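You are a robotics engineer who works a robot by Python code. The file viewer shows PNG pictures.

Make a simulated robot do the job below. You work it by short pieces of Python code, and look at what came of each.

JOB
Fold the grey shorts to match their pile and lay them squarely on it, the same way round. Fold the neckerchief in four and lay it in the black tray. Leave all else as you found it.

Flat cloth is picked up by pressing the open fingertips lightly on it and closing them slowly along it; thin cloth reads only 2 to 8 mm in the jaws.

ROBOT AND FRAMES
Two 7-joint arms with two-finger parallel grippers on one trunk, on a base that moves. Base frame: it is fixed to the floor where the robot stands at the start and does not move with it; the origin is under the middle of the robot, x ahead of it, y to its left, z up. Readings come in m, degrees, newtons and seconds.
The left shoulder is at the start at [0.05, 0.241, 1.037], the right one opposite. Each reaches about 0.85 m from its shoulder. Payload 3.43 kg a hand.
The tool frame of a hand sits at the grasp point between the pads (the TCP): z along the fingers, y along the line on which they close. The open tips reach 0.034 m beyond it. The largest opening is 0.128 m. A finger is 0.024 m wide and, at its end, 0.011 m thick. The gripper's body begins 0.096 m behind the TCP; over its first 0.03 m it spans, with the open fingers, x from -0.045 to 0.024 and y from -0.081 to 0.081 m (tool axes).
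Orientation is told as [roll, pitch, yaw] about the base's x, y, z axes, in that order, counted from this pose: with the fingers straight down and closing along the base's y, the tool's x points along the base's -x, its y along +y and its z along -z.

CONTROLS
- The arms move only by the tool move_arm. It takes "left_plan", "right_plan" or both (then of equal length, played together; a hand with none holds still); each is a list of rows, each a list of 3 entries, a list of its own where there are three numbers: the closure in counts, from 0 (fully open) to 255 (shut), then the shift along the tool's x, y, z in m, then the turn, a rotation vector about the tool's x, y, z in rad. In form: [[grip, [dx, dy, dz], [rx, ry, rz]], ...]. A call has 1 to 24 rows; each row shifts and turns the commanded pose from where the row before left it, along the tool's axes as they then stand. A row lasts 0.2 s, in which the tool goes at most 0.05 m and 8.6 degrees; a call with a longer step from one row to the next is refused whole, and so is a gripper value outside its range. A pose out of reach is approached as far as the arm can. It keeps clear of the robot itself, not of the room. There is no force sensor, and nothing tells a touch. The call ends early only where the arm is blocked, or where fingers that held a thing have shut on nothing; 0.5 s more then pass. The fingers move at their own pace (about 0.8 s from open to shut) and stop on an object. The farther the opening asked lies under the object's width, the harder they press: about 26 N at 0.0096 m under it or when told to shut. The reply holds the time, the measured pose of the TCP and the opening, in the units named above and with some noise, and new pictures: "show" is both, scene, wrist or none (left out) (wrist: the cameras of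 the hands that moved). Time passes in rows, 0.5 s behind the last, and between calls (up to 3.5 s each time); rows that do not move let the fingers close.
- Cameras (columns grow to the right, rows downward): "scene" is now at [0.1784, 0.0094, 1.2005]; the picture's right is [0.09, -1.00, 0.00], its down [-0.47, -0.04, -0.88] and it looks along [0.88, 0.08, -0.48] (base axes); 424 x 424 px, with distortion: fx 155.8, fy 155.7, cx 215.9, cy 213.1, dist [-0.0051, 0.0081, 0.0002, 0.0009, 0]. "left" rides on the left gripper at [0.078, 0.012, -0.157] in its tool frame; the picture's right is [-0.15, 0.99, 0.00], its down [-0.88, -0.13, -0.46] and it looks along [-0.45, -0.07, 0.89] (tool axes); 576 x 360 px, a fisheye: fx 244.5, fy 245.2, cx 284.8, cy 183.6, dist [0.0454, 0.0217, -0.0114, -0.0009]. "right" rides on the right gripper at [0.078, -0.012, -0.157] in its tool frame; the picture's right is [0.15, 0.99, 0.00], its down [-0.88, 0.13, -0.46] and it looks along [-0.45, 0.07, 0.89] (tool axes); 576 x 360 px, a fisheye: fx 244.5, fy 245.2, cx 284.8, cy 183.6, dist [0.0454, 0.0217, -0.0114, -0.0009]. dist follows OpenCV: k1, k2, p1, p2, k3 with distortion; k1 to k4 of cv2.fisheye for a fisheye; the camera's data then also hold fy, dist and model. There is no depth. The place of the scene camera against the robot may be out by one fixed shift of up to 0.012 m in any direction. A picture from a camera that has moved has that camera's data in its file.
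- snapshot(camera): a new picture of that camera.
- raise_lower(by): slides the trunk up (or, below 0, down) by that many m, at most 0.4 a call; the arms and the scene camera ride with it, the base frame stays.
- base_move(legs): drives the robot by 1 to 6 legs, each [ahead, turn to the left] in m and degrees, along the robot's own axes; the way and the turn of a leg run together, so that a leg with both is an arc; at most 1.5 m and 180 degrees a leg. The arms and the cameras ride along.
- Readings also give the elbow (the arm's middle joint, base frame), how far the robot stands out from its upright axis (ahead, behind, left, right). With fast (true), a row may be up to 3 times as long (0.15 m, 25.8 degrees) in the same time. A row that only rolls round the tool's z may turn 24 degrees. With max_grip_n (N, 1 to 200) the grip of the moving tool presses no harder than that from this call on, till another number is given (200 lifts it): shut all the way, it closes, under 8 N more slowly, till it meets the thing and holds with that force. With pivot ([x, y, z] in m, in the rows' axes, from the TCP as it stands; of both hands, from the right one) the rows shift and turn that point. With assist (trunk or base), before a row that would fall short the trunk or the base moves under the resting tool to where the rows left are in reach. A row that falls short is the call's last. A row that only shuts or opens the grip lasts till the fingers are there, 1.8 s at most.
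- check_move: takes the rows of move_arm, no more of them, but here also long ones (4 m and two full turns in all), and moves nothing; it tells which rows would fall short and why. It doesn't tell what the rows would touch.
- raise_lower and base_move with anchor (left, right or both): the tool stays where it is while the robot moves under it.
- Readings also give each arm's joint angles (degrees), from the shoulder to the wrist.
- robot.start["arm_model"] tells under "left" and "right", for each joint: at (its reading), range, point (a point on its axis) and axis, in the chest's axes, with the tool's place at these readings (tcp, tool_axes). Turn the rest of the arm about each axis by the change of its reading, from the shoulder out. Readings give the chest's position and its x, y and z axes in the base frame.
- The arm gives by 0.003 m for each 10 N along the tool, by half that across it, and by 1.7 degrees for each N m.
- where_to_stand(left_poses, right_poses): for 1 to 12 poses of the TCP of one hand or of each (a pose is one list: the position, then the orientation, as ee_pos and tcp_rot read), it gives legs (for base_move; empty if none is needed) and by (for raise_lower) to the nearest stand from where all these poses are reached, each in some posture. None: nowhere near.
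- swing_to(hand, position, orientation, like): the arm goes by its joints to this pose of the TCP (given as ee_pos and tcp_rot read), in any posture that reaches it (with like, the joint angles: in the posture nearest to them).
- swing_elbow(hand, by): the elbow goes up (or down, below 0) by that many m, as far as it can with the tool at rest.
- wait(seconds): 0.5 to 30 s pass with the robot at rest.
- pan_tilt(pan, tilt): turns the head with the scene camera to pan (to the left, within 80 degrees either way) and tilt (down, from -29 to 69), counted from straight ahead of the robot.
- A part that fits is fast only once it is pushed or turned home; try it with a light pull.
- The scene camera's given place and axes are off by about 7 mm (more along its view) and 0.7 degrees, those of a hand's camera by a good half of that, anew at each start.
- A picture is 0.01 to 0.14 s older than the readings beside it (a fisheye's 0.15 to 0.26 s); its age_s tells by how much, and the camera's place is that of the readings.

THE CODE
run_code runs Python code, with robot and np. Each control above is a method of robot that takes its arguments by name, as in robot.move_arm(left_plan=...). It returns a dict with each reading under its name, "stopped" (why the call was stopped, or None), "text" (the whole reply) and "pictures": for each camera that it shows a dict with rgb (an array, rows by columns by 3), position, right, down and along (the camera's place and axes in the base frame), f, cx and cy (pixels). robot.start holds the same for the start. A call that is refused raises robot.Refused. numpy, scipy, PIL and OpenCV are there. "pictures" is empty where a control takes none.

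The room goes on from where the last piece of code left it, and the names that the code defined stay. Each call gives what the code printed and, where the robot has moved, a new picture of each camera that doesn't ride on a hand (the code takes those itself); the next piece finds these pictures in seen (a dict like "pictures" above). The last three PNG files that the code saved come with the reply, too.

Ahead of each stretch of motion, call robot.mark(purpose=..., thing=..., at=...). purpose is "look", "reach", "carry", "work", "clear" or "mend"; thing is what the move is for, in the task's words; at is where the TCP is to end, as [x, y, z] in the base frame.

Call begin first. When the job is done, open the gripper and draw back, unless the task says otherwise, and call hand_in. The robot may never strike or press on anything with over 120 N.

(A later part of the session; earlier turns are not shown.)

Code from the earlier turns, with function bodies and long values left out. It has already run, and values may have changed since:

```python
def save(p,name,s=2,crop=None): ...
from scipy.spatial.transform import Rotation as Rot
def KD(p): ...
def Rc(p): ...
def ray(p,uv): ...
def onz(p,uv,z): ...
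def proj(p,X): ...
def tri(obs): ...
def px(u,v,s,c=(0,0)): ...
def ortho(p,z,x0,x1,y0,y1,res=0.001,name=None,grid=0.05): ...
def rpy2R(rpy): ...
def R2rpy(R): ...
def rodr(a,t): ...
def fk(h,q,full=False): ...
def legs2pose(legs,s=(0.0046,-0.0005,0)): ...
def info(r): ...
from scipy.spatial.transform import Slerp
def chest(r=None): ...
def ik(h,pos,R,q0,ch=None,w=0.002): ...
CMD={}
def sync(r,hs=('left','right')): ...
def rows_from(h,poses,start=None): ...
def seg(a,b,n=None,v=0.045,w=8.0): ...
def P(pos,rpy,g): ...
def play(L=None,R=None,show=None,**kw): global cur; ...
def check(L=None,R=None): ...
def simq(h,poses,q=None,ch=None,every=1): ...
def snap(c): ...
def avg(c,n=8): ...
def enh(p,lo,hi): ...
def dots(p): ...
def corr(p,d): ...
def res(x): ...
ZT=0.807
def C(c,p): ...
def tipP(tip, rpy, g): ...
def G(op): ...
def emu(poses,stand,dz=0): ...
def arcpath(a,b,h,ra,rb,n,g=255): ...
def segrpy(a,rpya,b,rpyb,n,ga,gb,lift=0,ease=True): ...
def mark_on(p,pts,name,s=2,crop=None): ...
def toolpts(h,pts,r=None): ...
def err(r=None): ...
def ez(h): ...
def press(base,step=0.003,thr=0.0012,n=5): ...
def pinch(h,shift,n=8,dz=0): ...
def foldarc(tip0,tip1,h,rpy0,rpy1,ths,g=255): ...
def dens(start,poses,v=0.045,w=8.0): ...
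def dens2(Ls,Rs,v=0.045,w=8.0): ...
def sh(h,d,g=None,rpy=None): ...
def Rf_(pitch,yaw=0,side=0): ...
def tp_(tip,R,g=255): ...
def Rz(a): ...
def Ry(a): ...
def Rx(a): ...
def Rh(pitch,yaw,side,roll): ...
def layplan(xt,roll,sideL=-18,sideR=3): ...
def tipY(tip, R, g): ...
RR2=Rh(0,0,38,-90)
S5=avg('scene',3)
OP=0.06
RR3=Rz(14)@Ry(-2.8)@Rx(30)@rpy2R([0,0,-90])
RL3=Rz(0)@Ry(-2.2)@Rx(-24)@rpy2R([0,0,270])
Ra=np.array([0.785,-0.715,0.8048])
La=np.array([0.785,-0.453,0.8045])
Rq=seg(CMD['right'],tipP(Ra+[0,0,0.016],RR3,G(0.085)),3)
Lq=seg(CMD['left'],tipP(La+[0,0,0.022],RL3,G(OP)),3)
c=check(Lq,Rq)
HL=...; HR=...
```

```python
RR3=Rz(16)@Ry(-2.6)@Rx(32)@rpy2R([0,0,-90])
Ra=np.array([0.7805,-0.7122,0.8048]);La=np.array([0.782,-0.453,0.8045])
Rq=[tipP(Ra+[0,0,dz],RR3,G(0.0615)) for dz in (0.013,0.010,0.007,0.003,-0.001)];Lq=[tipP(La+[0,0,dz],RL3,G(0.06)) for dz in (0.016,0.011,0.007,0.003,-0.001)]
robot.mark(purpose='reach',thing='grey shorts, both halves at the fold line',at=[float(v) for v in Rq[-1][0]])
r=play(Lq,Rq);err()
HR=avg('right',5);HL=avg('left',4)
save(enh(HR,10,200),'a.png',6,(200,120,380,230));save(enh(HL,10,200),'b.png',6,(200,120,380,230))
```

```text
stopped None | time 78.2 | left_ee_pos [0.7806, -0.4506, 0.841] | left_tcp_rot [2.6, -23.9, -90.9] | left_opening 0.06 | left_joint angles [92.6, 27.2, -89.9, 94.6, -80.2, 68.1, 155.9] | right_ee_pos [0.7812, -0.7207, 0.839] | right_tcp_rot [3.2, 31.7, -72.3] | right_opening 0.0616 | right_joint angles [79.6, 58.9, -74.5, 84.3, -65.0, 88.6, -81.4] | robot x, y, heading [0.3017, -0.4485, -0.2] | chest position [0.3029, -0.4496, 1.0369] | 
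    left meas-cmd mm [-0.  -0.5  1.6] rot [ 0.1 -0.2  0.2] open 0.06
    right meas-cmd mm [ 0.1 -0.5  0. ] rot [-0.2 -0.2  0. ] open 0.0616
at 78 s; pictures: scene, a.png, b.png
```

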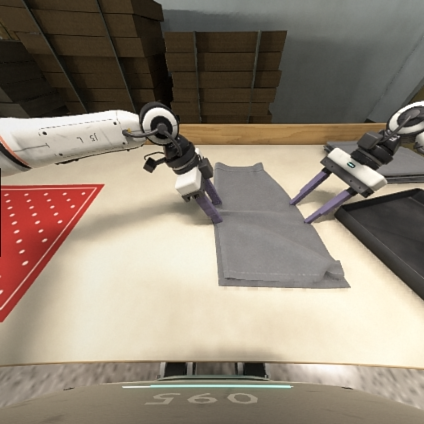

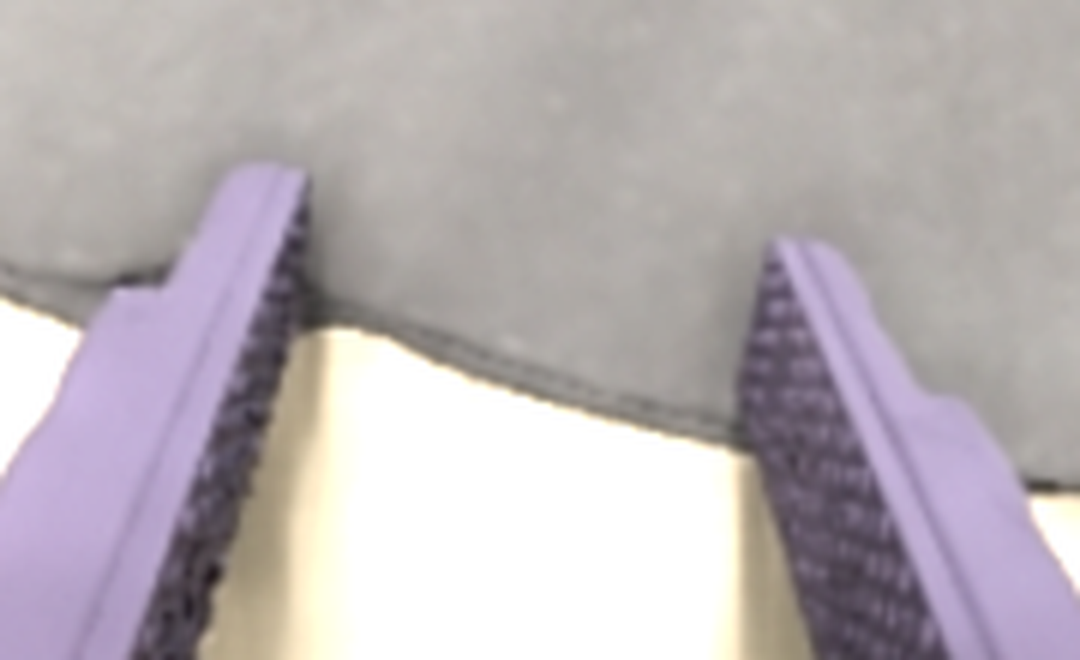

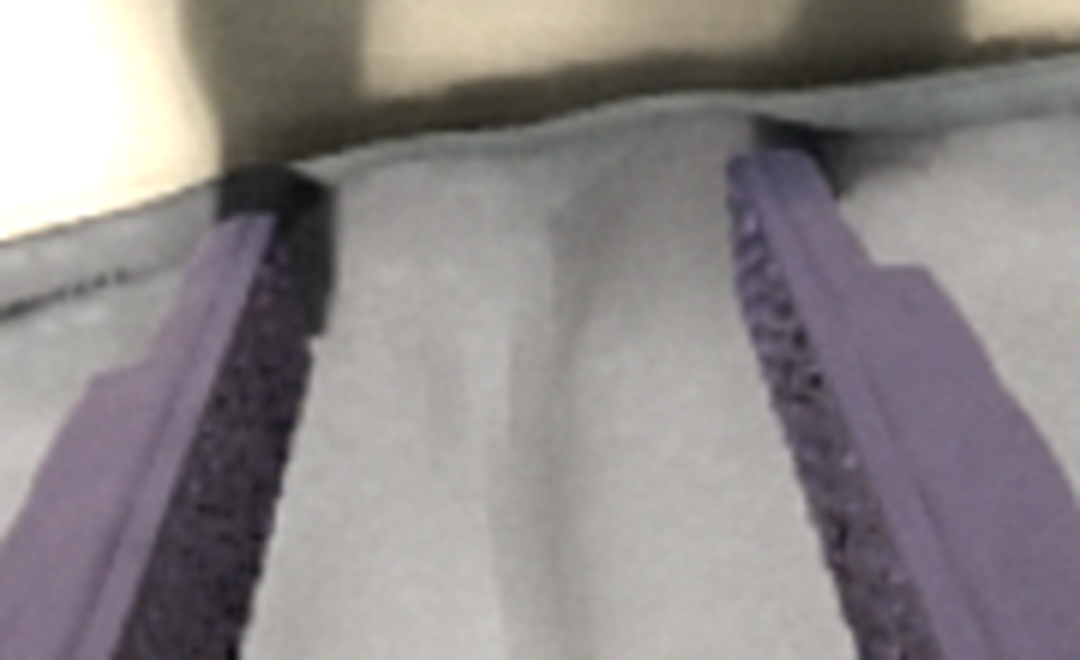

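```python
robot.mark(purpose='work',thing='grey shorts, pinch both halves at the fold line',at=[0.805,-0.714,0.838])
r=play([sh('left',[0,0,-0.0012])],[sh('right',[-0.0015,-0.001,-0.0028])]);err()
u=np.array([np.cos(np.radians(16)),np.sin(np.radians(16)),0])
r=play(pinch('left',[0.025,0,0.0],10),pinch('right',u*0.026+[0,0,0.0],10));err()
HR=avg('right',3);HL=avg('left',3);S5=avg('scene',3)
save(enh(HR,10,230),'a.png',2);save(enh(HL,10,230),'b.png',2);save(S5,'c.png',5,(160,90,400,310))
```

```text
stopped None | time 78.7 | left_ee_pos [0.7805, -0.4506, 0.8405] | left_tcp_rot [2.8, -24.0, -91.0] | left_opening 0.06 | left_joint angles [92.5, 27.3, -89.9, 94.8, -80.5, 68.0, 156.0] | right_ee_pos [0.7807, -0.7213, 0.8383] | right_tcp_rot [3.3, 31.8, -72.3] | right_opening 0.0612 | right_joint angles [79.3, 59.2, -74.4, 84.4, -64.9, 88.4, -81.5] | robot x, y, heading [0.3017, -0.4484, -0.2] | chest position [0.3027, -0.4495, 1.037] | 
    left meas-cmd mm [-0.1 -0.5  2.3] rot [-0.  -0.4  0.1] open 0.06
    right meas-cmd mm [ 1.1 -0.1  2.1] rot [-0.1 -0.2 -0. ] open 0.0612
stopped None | time 81.0 | left_ee_pos [0.8044, -0.4512, 0.8416] | left_tcp_rot [2.6, -24.3, -91.2] | left_opening 0.0076 | left_joint angles [91.9, 25.2, -89.2, 88.0, -78.8, 69.1, 150.9] | right_ee_pos [0.8044, -0.7146, 0.838] | right_tcp_rot [3.1, 32.1, -72.3] | right_opening 0.0084 | right_joint angles [80.1, 54.2, -74.4, 77.6, -65.6, 89.7, -83.1] | robot x, y, heading [0.3017, -0.4485, -0.2] | chest position [0.3023, -0.4494, 1.0369] | 
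    left meas-cmd mm [-1.2 -1.1  3.4] rot [-0.3 -0.2 -0.1] open 0.0076
    right meas-cmd mm [-0.2 -0.6  1.8] rot [0.1 0.  0.1] open 0.0084
at 81 s; pictures: scene, a.png, b.png, c.png
```

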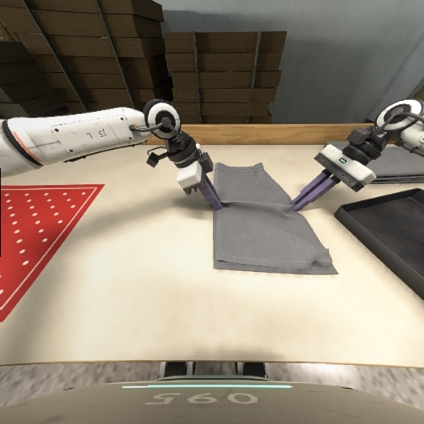

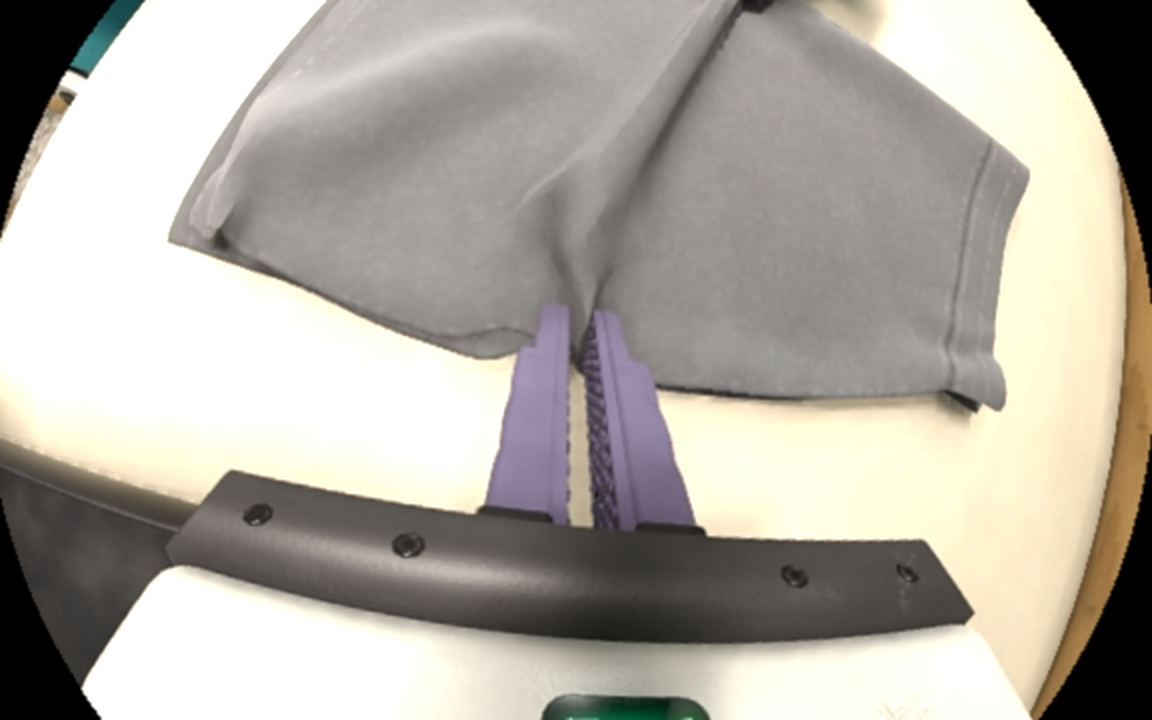

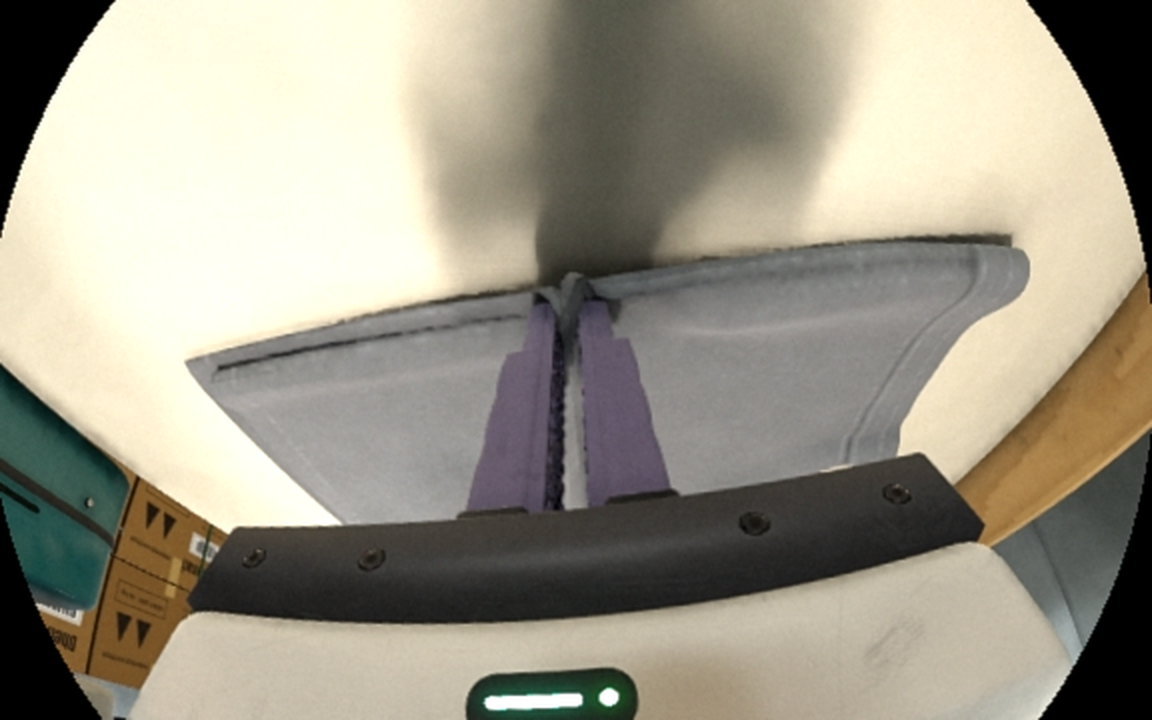

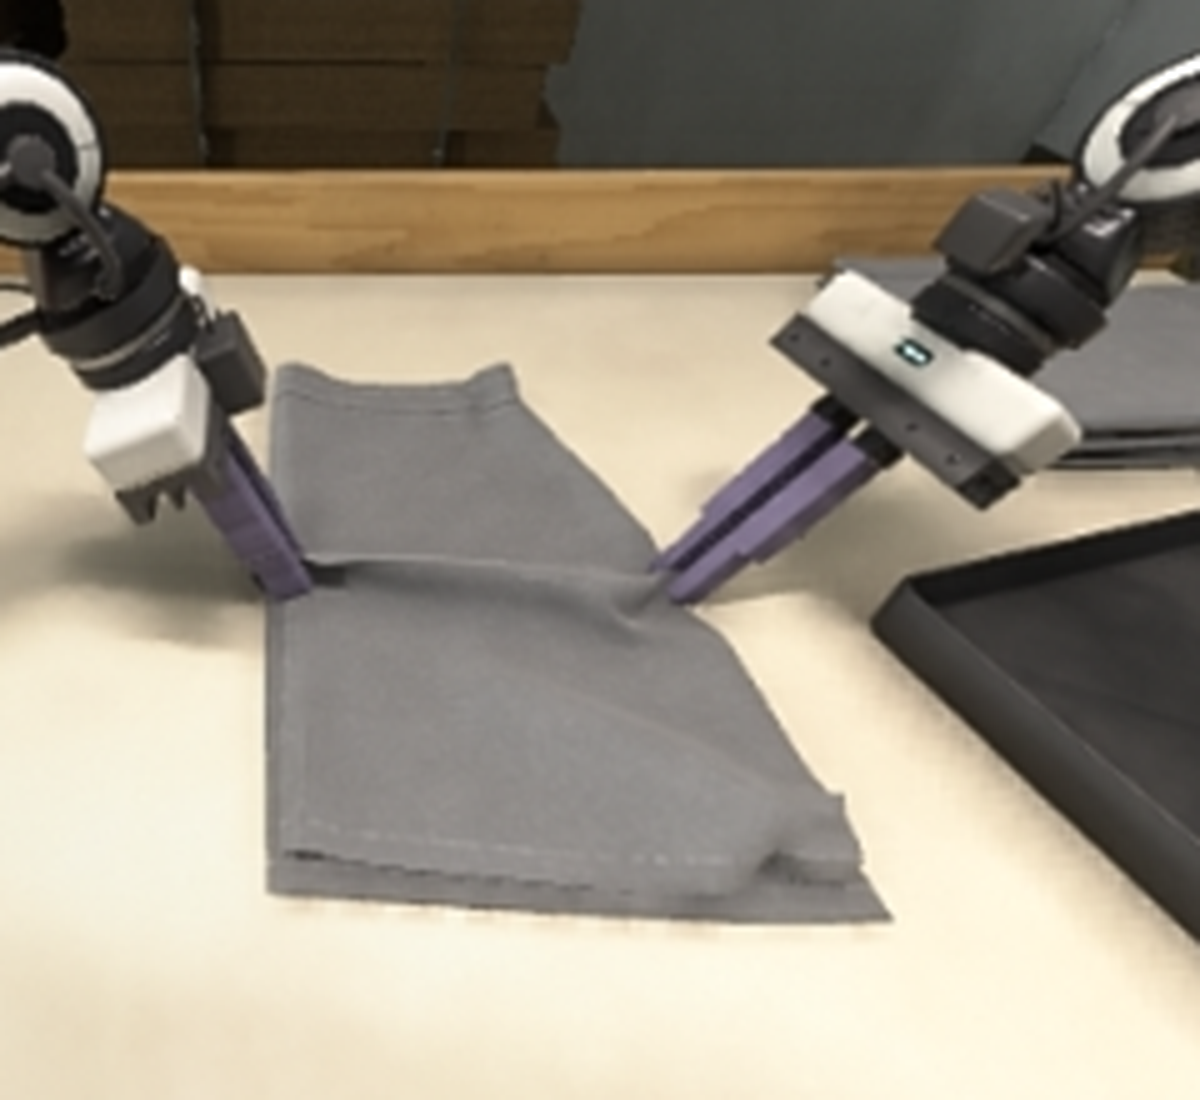

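```python
def gp(h): return CMD[h][0]+0.026*CMD[h][1][:,2]
def gP(p,R,g=255): return [np.array(p,float)-0.026*R[:,2],R,g]
gl,gr=gp('left'),gp('right');print(gl,gr,np.linalg.norm(gl-gr))
robot.mark(purpose='work',thing='grey shorts, cross fold',at=[0.804,-0.71,0.94])
zs=(0.008,0.02,0.038,0.058,0.08,0.10)
Lq=[gP(gl+[0,-0.02*z,z],Rz(0)@Ry(-2.2)@Rx(-24+z*30)@rpy2R([0,0,270])) for z in zs]
Rq=[gP(gr+[0,0.02*z,z],Rz(16-z*100)@Ry(-2.6)@Rx(32-z*80)@rpy2R([0,0,-90])) for z in zs]
r=play(Lq,Rq);err()
HR=avg('right',3);HL=avg('left',3);S5=avg('scene',3)
save(enh(HR,10,230),'a.png',2);save(enh(HL,10,230),'b.png',2);save(S5,'c.png',5,(160,90,400,310))
```

```text
[ 0.80653208 -0.46070865  0.81448022] [ 0.80178316 -0.70049055  0.81412989] 0.23982917107721577
stopped None | time 82.7 | left_ee_pos [0.8047, -0.4546, 0.9388] | left_tcp_rot [2.4, -20.9, -91.0] | left_opening 0.0072 | left_joint angles [101.9, 20.9, -85.0, 82.2, -72.5, 80.9, 152.4] | right_ee_pos [0.8023, -0.7095, 0.9379] | right_tcp_rot [2.9, 23.8, -82.7] | right_opening 0.0072 | right_joint angles [93.8, 54.3, -74.4, 84.5, -68.8, 95.9, -61.8] | robot x, y, heading [0.3017, -0.4485, -0.2] | chest position [0.3033, -0.4497, 1.0378] | 
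    left meas-cmd mm [-0.9 -1.2  0.1] rot [ 0.1 -0.  -0.1] open 0.0072
    right meas-cmd mm [ 0.5 -0.4  0. ] rot [-0.2 -0.1  0.1] open 0.0072
at 83 s; pictures: scene, a.png, b.png, c.png
```

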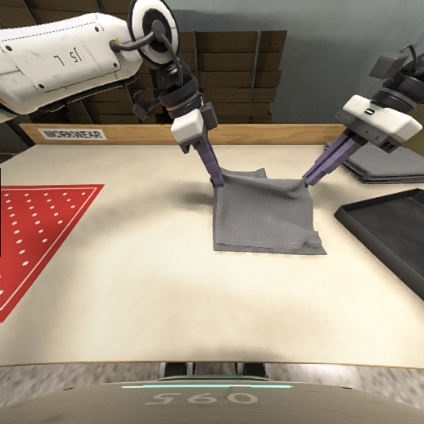

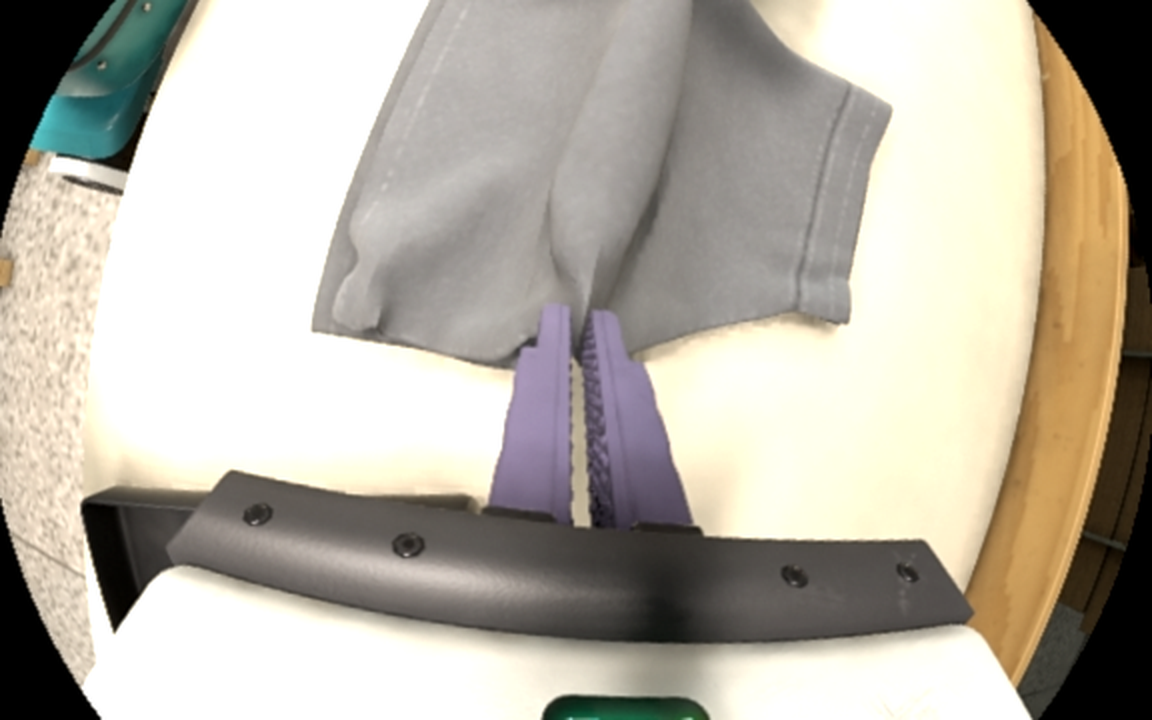

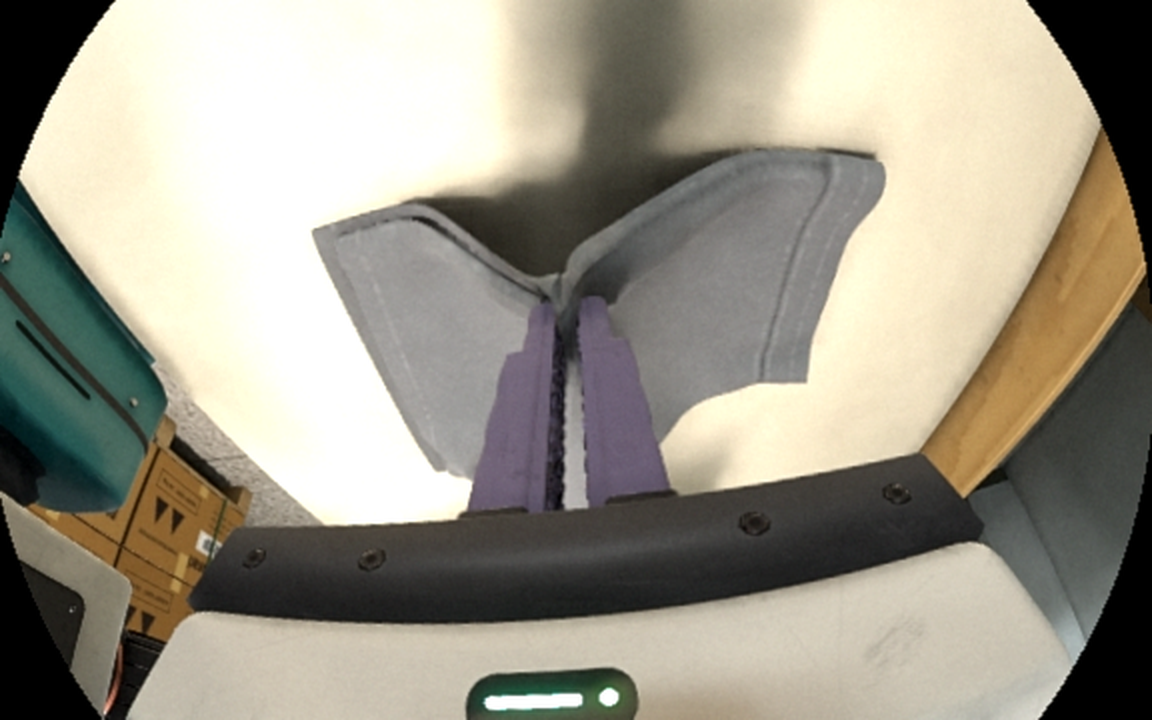

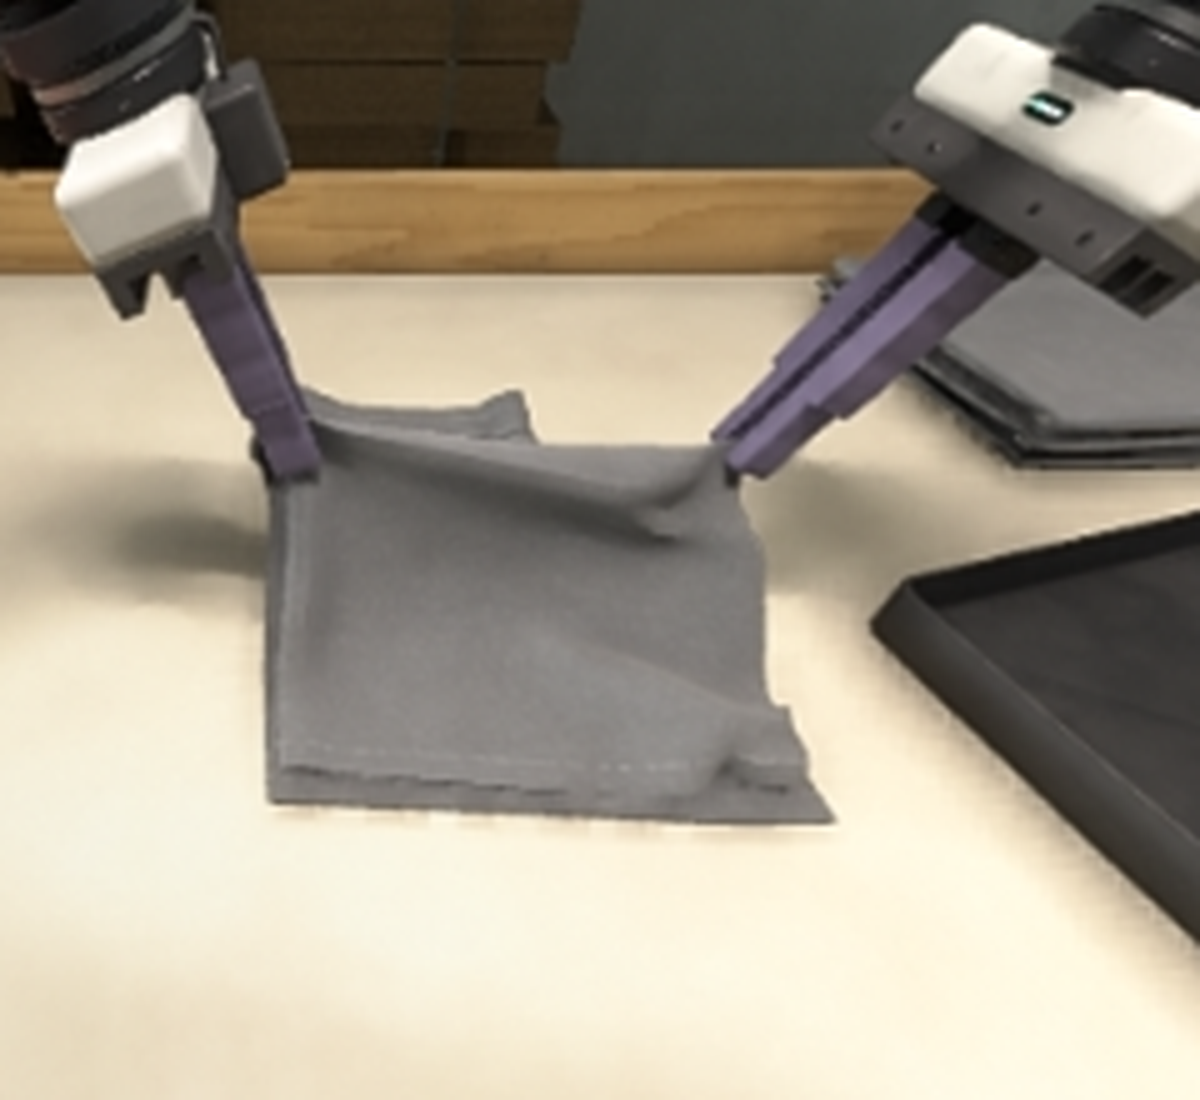

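```python
gl,gr=gp('left'),gp('right')
n=8;Lq=[];Rq=[]
RLa,RRa=CMD['left'][1],CMD['right'][1]
RLb,RRb=Rh(24,0,-20,270),Rh(24,0,16,-90)
for t in np.arange(1,n+1)/n:
    dz=0.225*t
    Lq.append(gP(gl+[0.0,0.003*min(1,3*t),dz],Slerp([0,1],Rot.from_matrix([RLa,RLb]))(t).as_matrix()))
    Rq.append(gP(gr+[0.004*t,-0.004*min(1,3*t),dz],Slerp([0,1],Rot.from_matrix([RRa,RRb]))(t).as_matrix()))
c=check(Lq,Rq)
if 'every row' in c['text']:
    robot.mark(purpose='work',thing='grey shorts, cross fold',at=[float(v) for v in Rq[-1][0]])
    r=play(Lq,Rq);err()
    HR=avg('right',3);HL=avg('left',3);S5=avg('scene',3)
    save(enh(HR,10,230),'a.png',2);save(enh(HL,10,230),'b.png',2);save(S5,'c.png',4,(130,20,400,290))
```

```text
every row is in reach
!! time: 84.4
left_ee_pos: [0.799, -0.4509, 1.0973]
left_tcp_rot: [18.8, -19.2, -96.5]
left_opening: 0.0068
left_joint angles: [118.2, 19.8, -78.8, 80.4, -73.3, 88.0, 153.8]
left_elbow: [0.615, -0.123, 1.182]
right_ee_pos: [0.7987, -0.7112, 1.0969]
right_tcp_rot: [18.6, 17.4, -82.5]
right_opening: 0.0
right_joint angles: [112.0, 51.5, -69.4, 84.7, -73.1, 103.2, -52.7]
right_elbow: [0.542, -0.922, 1.121]
left joints allow a turn about the tool's z of: [320.0, -20.0]
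right joints allow a turn about the tool's z of: [230.0, -120.0]
trunk travel left (down, up): [-0.209, 0.193]
robot x, y, heading: [0.3017, -0.4485, -0.2]
stands out: [0.53, 0.28, 0.4, 0.54]
chest position: [0.3036, -0.4496, 1.0373]
chest axes: [[1.0, -0.0029, -0.0005], [0.0029, 1.0, 0.0001], [0.0005, -0.0001, 1.0]]
head pan, tilt: [0.1, 47.9]
stopped in row 6 (right hand): the held thing left the tool; the commanded pose is now the measured one
stopped stopped in row 6 (right hand): the held thing left the tool; the commanded pose is now the measured one | time 84.4 | left_ee_pos [0.799, -0.4509, 1.0973] | left_tcp_rot [18.8, -19.2, -96.5] | left_opening 0.0068 | left_joint angles [118.2, 19.8, -78.8, 80.4, -73.3, 88.0, 153.8] | right_ee_pos [0.7987, -0.7112, 1.0969] | right_tcp_rot [18.6, 17.4, -82.5] | right_opening 0.0 | right_joint angles [112.0, 51.5, -69.4, 84.7, -73.1, 103.2, -52.7] | robot x, y, heading [0.3017, -0.4485, -0.2] | chest position [0.3036, -0.4496, 1.0373] | 
    left meas-cmd mm [0. 0. 0.] rot [0. 0. 0.] open 0.0068
    right meas-cmd mm [0. 0. 0.] rot [0. 0. 0.] open 0.0
at 86 s; pictures: scene, a.png, b.png, c.png
```

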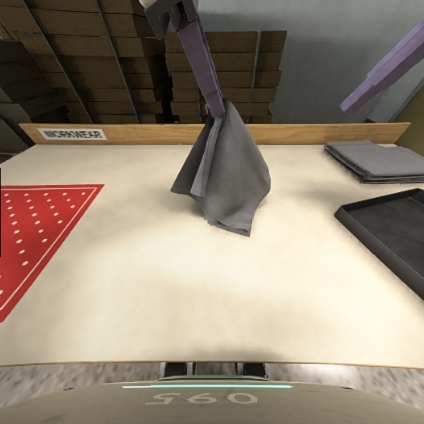

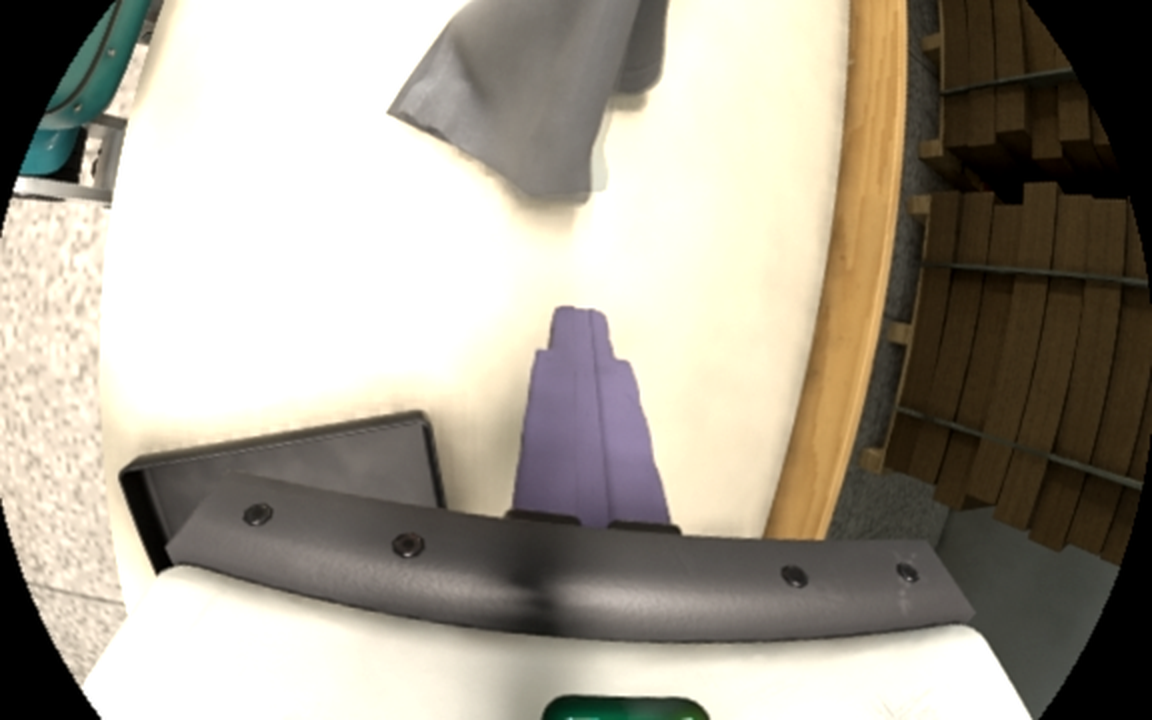

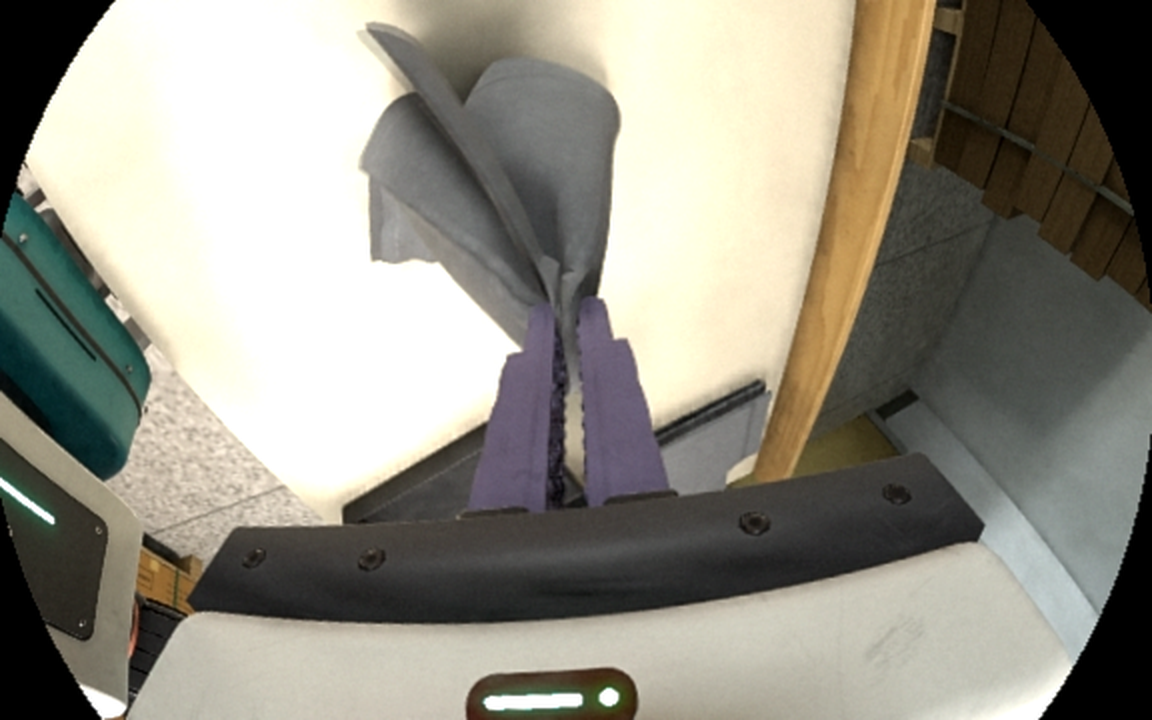

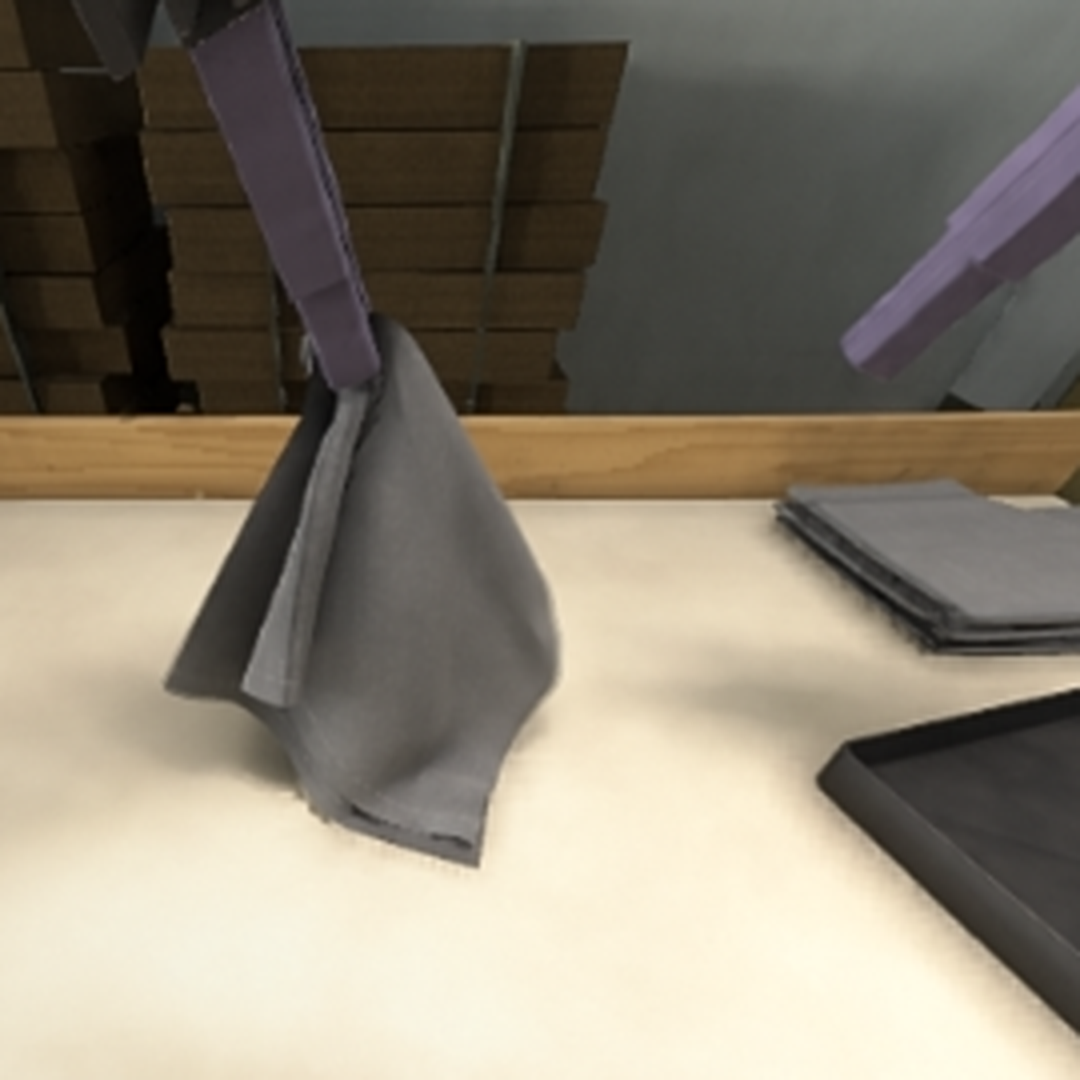

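```python
a=C('scene',S5)
print('ridge bottom',tri([(a,px(553,690,4,(130,20))),(HR,px(585,203,2))]),'hem corner',tri([(a,px(480,866,4,(130,20))),(HR,px(388,113,2)),(HL,px(372,261,2))]))
print('notch',onz(HR,[px(525,195,2)],0.81))
HRa=HR;S6=S5;HLa=HL
CMD['left'][2]=255
RR4=Rh(0,0,62,-90)
Rq=seg(CMD['right'],gP([0.80,-0.675,0.895],RR4,G(0.11)),7)
c=check(None,Rq)
if 'every row' in c['text']:
    robot.mark(purpose='mend',thing='grey shorts, take the hanging fold again',at=[float(v) for v in Rq[-1][0]])
    r=play(None,Rq);err()
    HR=avg('right',3);HL=avg('left',3);S5=avg('scene',3)
    save(enh(HR,10,230),'a.png',2);save(enh(S5,10,230),'c.png',6,(160,80,340,260))
```

```text
ridge bottom (array([ 0.8766, -0.6129,  0.8303]), [0.0202, 0.0202]) hem corner (array([ 0.7003, -0.544 ,  0.805 ]), [0.0033, 0.0028, 0.0048])
notch [[ 0.83928818 -0.59880877  0.81      ]]
every row is in reach
stopped None | time 89.5 | left_ee_pos [0.7987, -0.4509, 1.0978] | left_tcp_rot [18.8, -19.2, -96.5] | left_opening 0.0068 | left_joint angles [118.1, 19.8, -78.8, 80.4, -73.3, 88.0, 153.8] | right_ee_pos [0.8, -0.698, 0.9067] | right_tcp_rot [0.0, 62.2, -90.3] | right_opening 0.1102 | right_joint angles [71.7, 63.0, -67.2, 79.0, -38.6, 79.8, -79.2] | robot x, y, heading [0.3017, -0.4485, -0.2] | chest position [0.3033, -0.4495, 1.0379] | 
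    left meas-cmd mm [-0.3  0.   0.5] rot [0. 0. 0.] open 0.0068
    right meas-cmd mm [ 0.  -0.  -0.5] rot [ 0.2 -0.  -0.3] open 0.1102
at 90 s; pictures: scene, a.png, c.png
```

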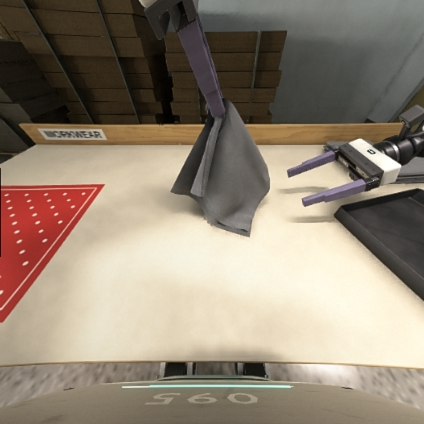

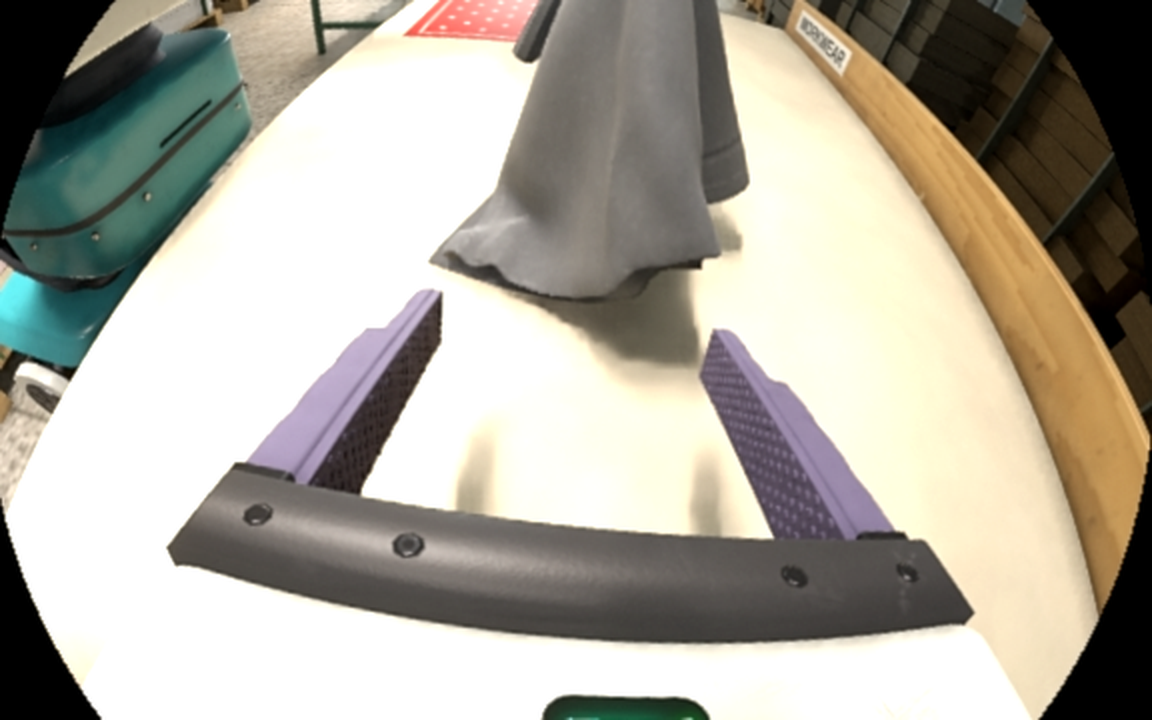

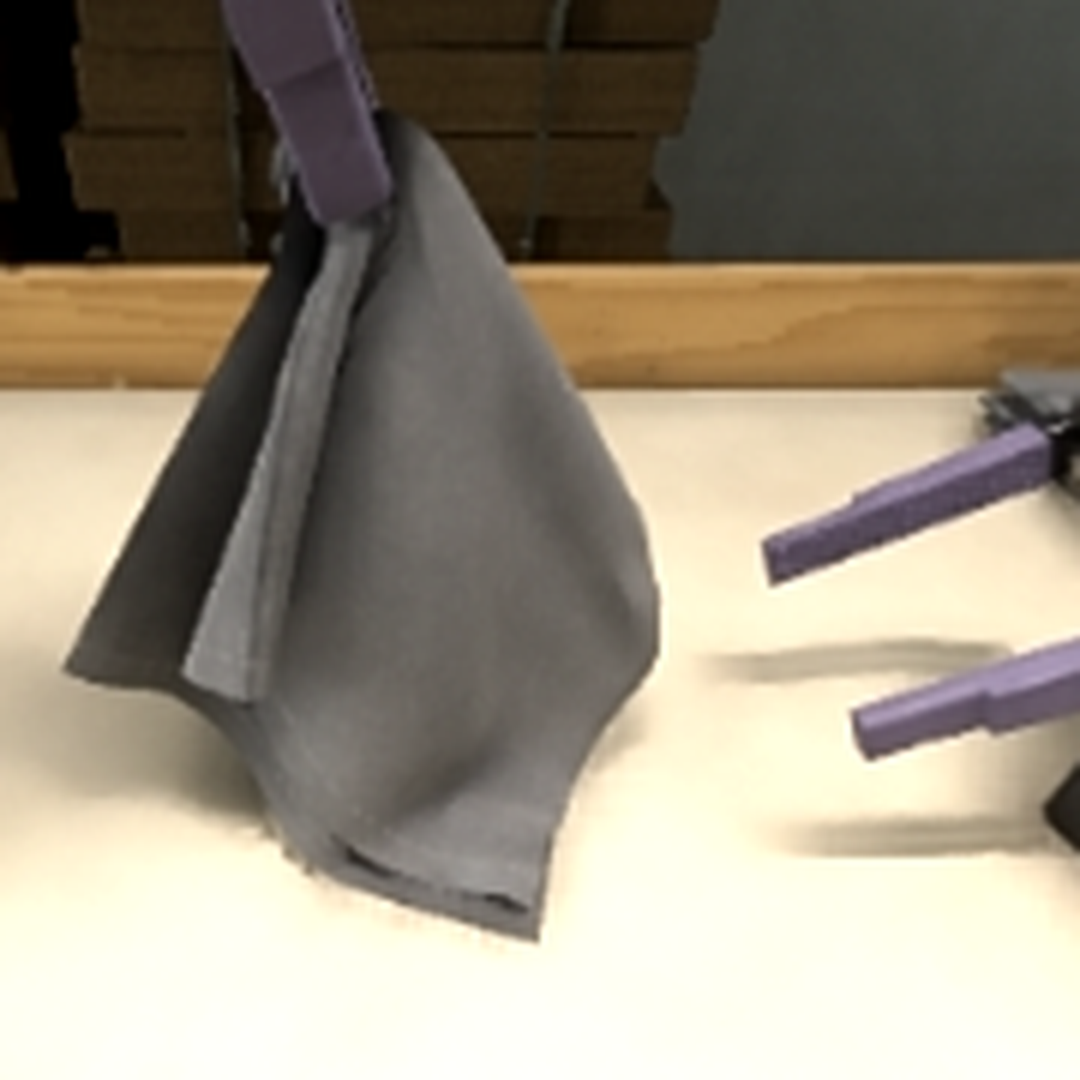

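```python
save(enh(HR,30,200),'a.png',6,(200,20,390,165));save(enh(HRa,30,220),'b.png',6,(185,0,345,110))
a=C('scene',S5)
print('turn',tri([(HRa,px(587,203,2)),(HR,px(719,255,2))]))
print('notch',tri([(HRa,px(525,194,2)),(HR,px(608,293,2))]),tri([(HRa,px(545,197,2)),(HR,px(635,270,2))]))
print('hem',tri([(HRa,px(388,113,2)),(HR,px(429,262,2))]))
print(gp('left'))
```

```text
turn (array([ 0.8707, -0.6116,  0.8975]), [0.0017, 0.0017])
notch (array([ 0.8257, -0.6073,  0.8547]), [0.0029, 0.0029]) (array([ 0.8362, -0.6108,  0.8783]), [0.0034, 0.0034])
hem (array([ 0.7005, -0.5453,  0.7999]), [0.0003, 0.0003])
[ 0.80640874 -0.45989084  1.07405618]
at 90 s; pictures: a.png, b.png
```

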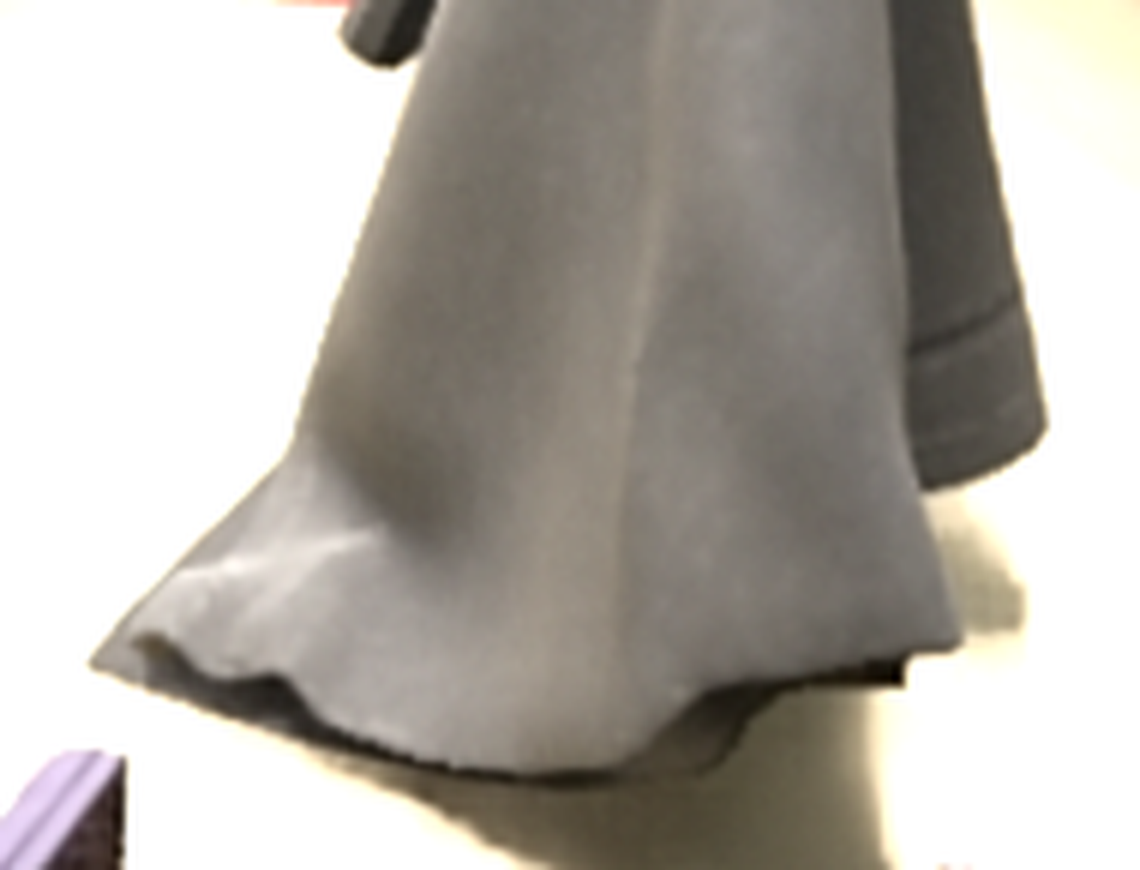

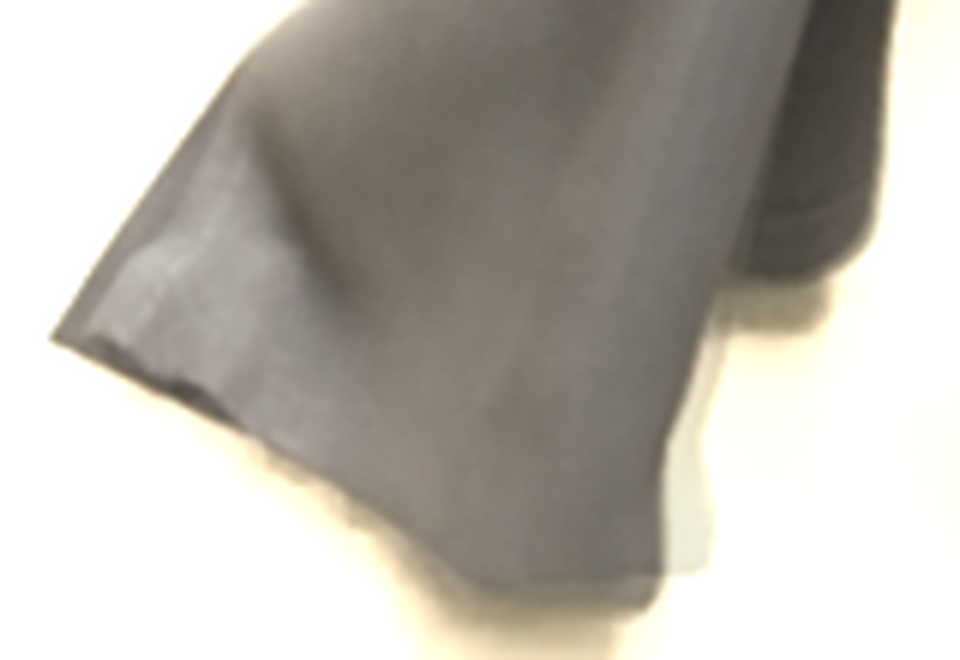

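```python
turn=np.array([0.8707,-0.6116,0.8975]);cdir=(turn-gp('left'));cdir/=np.linalg.norm(cdir)
RR5=Rz(25)@Rx(47)@rpy2R([0,0,-90]);f5=RR5[:,2];print(f5,f5@cdir)
Pc=turn-0.036*cdir-0.012*RR5[:,1]
Rq=seg(CMD['right'],tp_(Pc-0.025*f5,RR5,G(0.115)),5)
c=check(None,Rq+[tp_(Pc+0.045*f5,RR5,0)])
if 'every row' in c['text']:
    r=play(None,Rq);err()
    HR=avg('right',3);HL=avg('left',3);S5=avg('scene',3)
    mark_on(enh(HR,10,230),[turn,turn-0.036*cdir,turn-0.1*cdir]+[Pc+0.04*f5+s*0.0575*RR5[:,1] for s in (-1,1)],'a.png');save(enh(S5,10,230),'c.png',6,(160,80,340,260))
```

```text
[-0.30908343  0.66283155 -0.68199836] -7.435360751076435e-05
every row is in reach
stopped None | time 91.1 | left_ee_pos [0.7988, -0.4509, 1.0975] | left_tcp_rot [18.8, -19.2, -96.5] | left_opening 0.0068 | left_joint angles [118.1, 19.8, -78.8, 80.4, -73.4, 88.0, 153.8] | right_ee_pos [0.8677, -0.6331, 0.964] | right_tcp_rot [0.0, 46.9, -64.8] | right_opening 0.1132 | right_joint angles [94.9, 21.8, -74.4, 26.4, -55.8, 113.7, -96.0] | robot x, y, heading [0.3017, -0.4485, -0.2] | chest position [0.3033, -0.4495, 1.0378] | 
    left meas-cmd mm [-0.2  0.   0.2] rot [0. 0. 0.] open 0.0068
    right meas-cmd mm [-0.8  0.1 -0.1] rot [-0.1 -0.   0.2] open 0.1132
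at 92 s; pictures: scene, a.png, c.png
```

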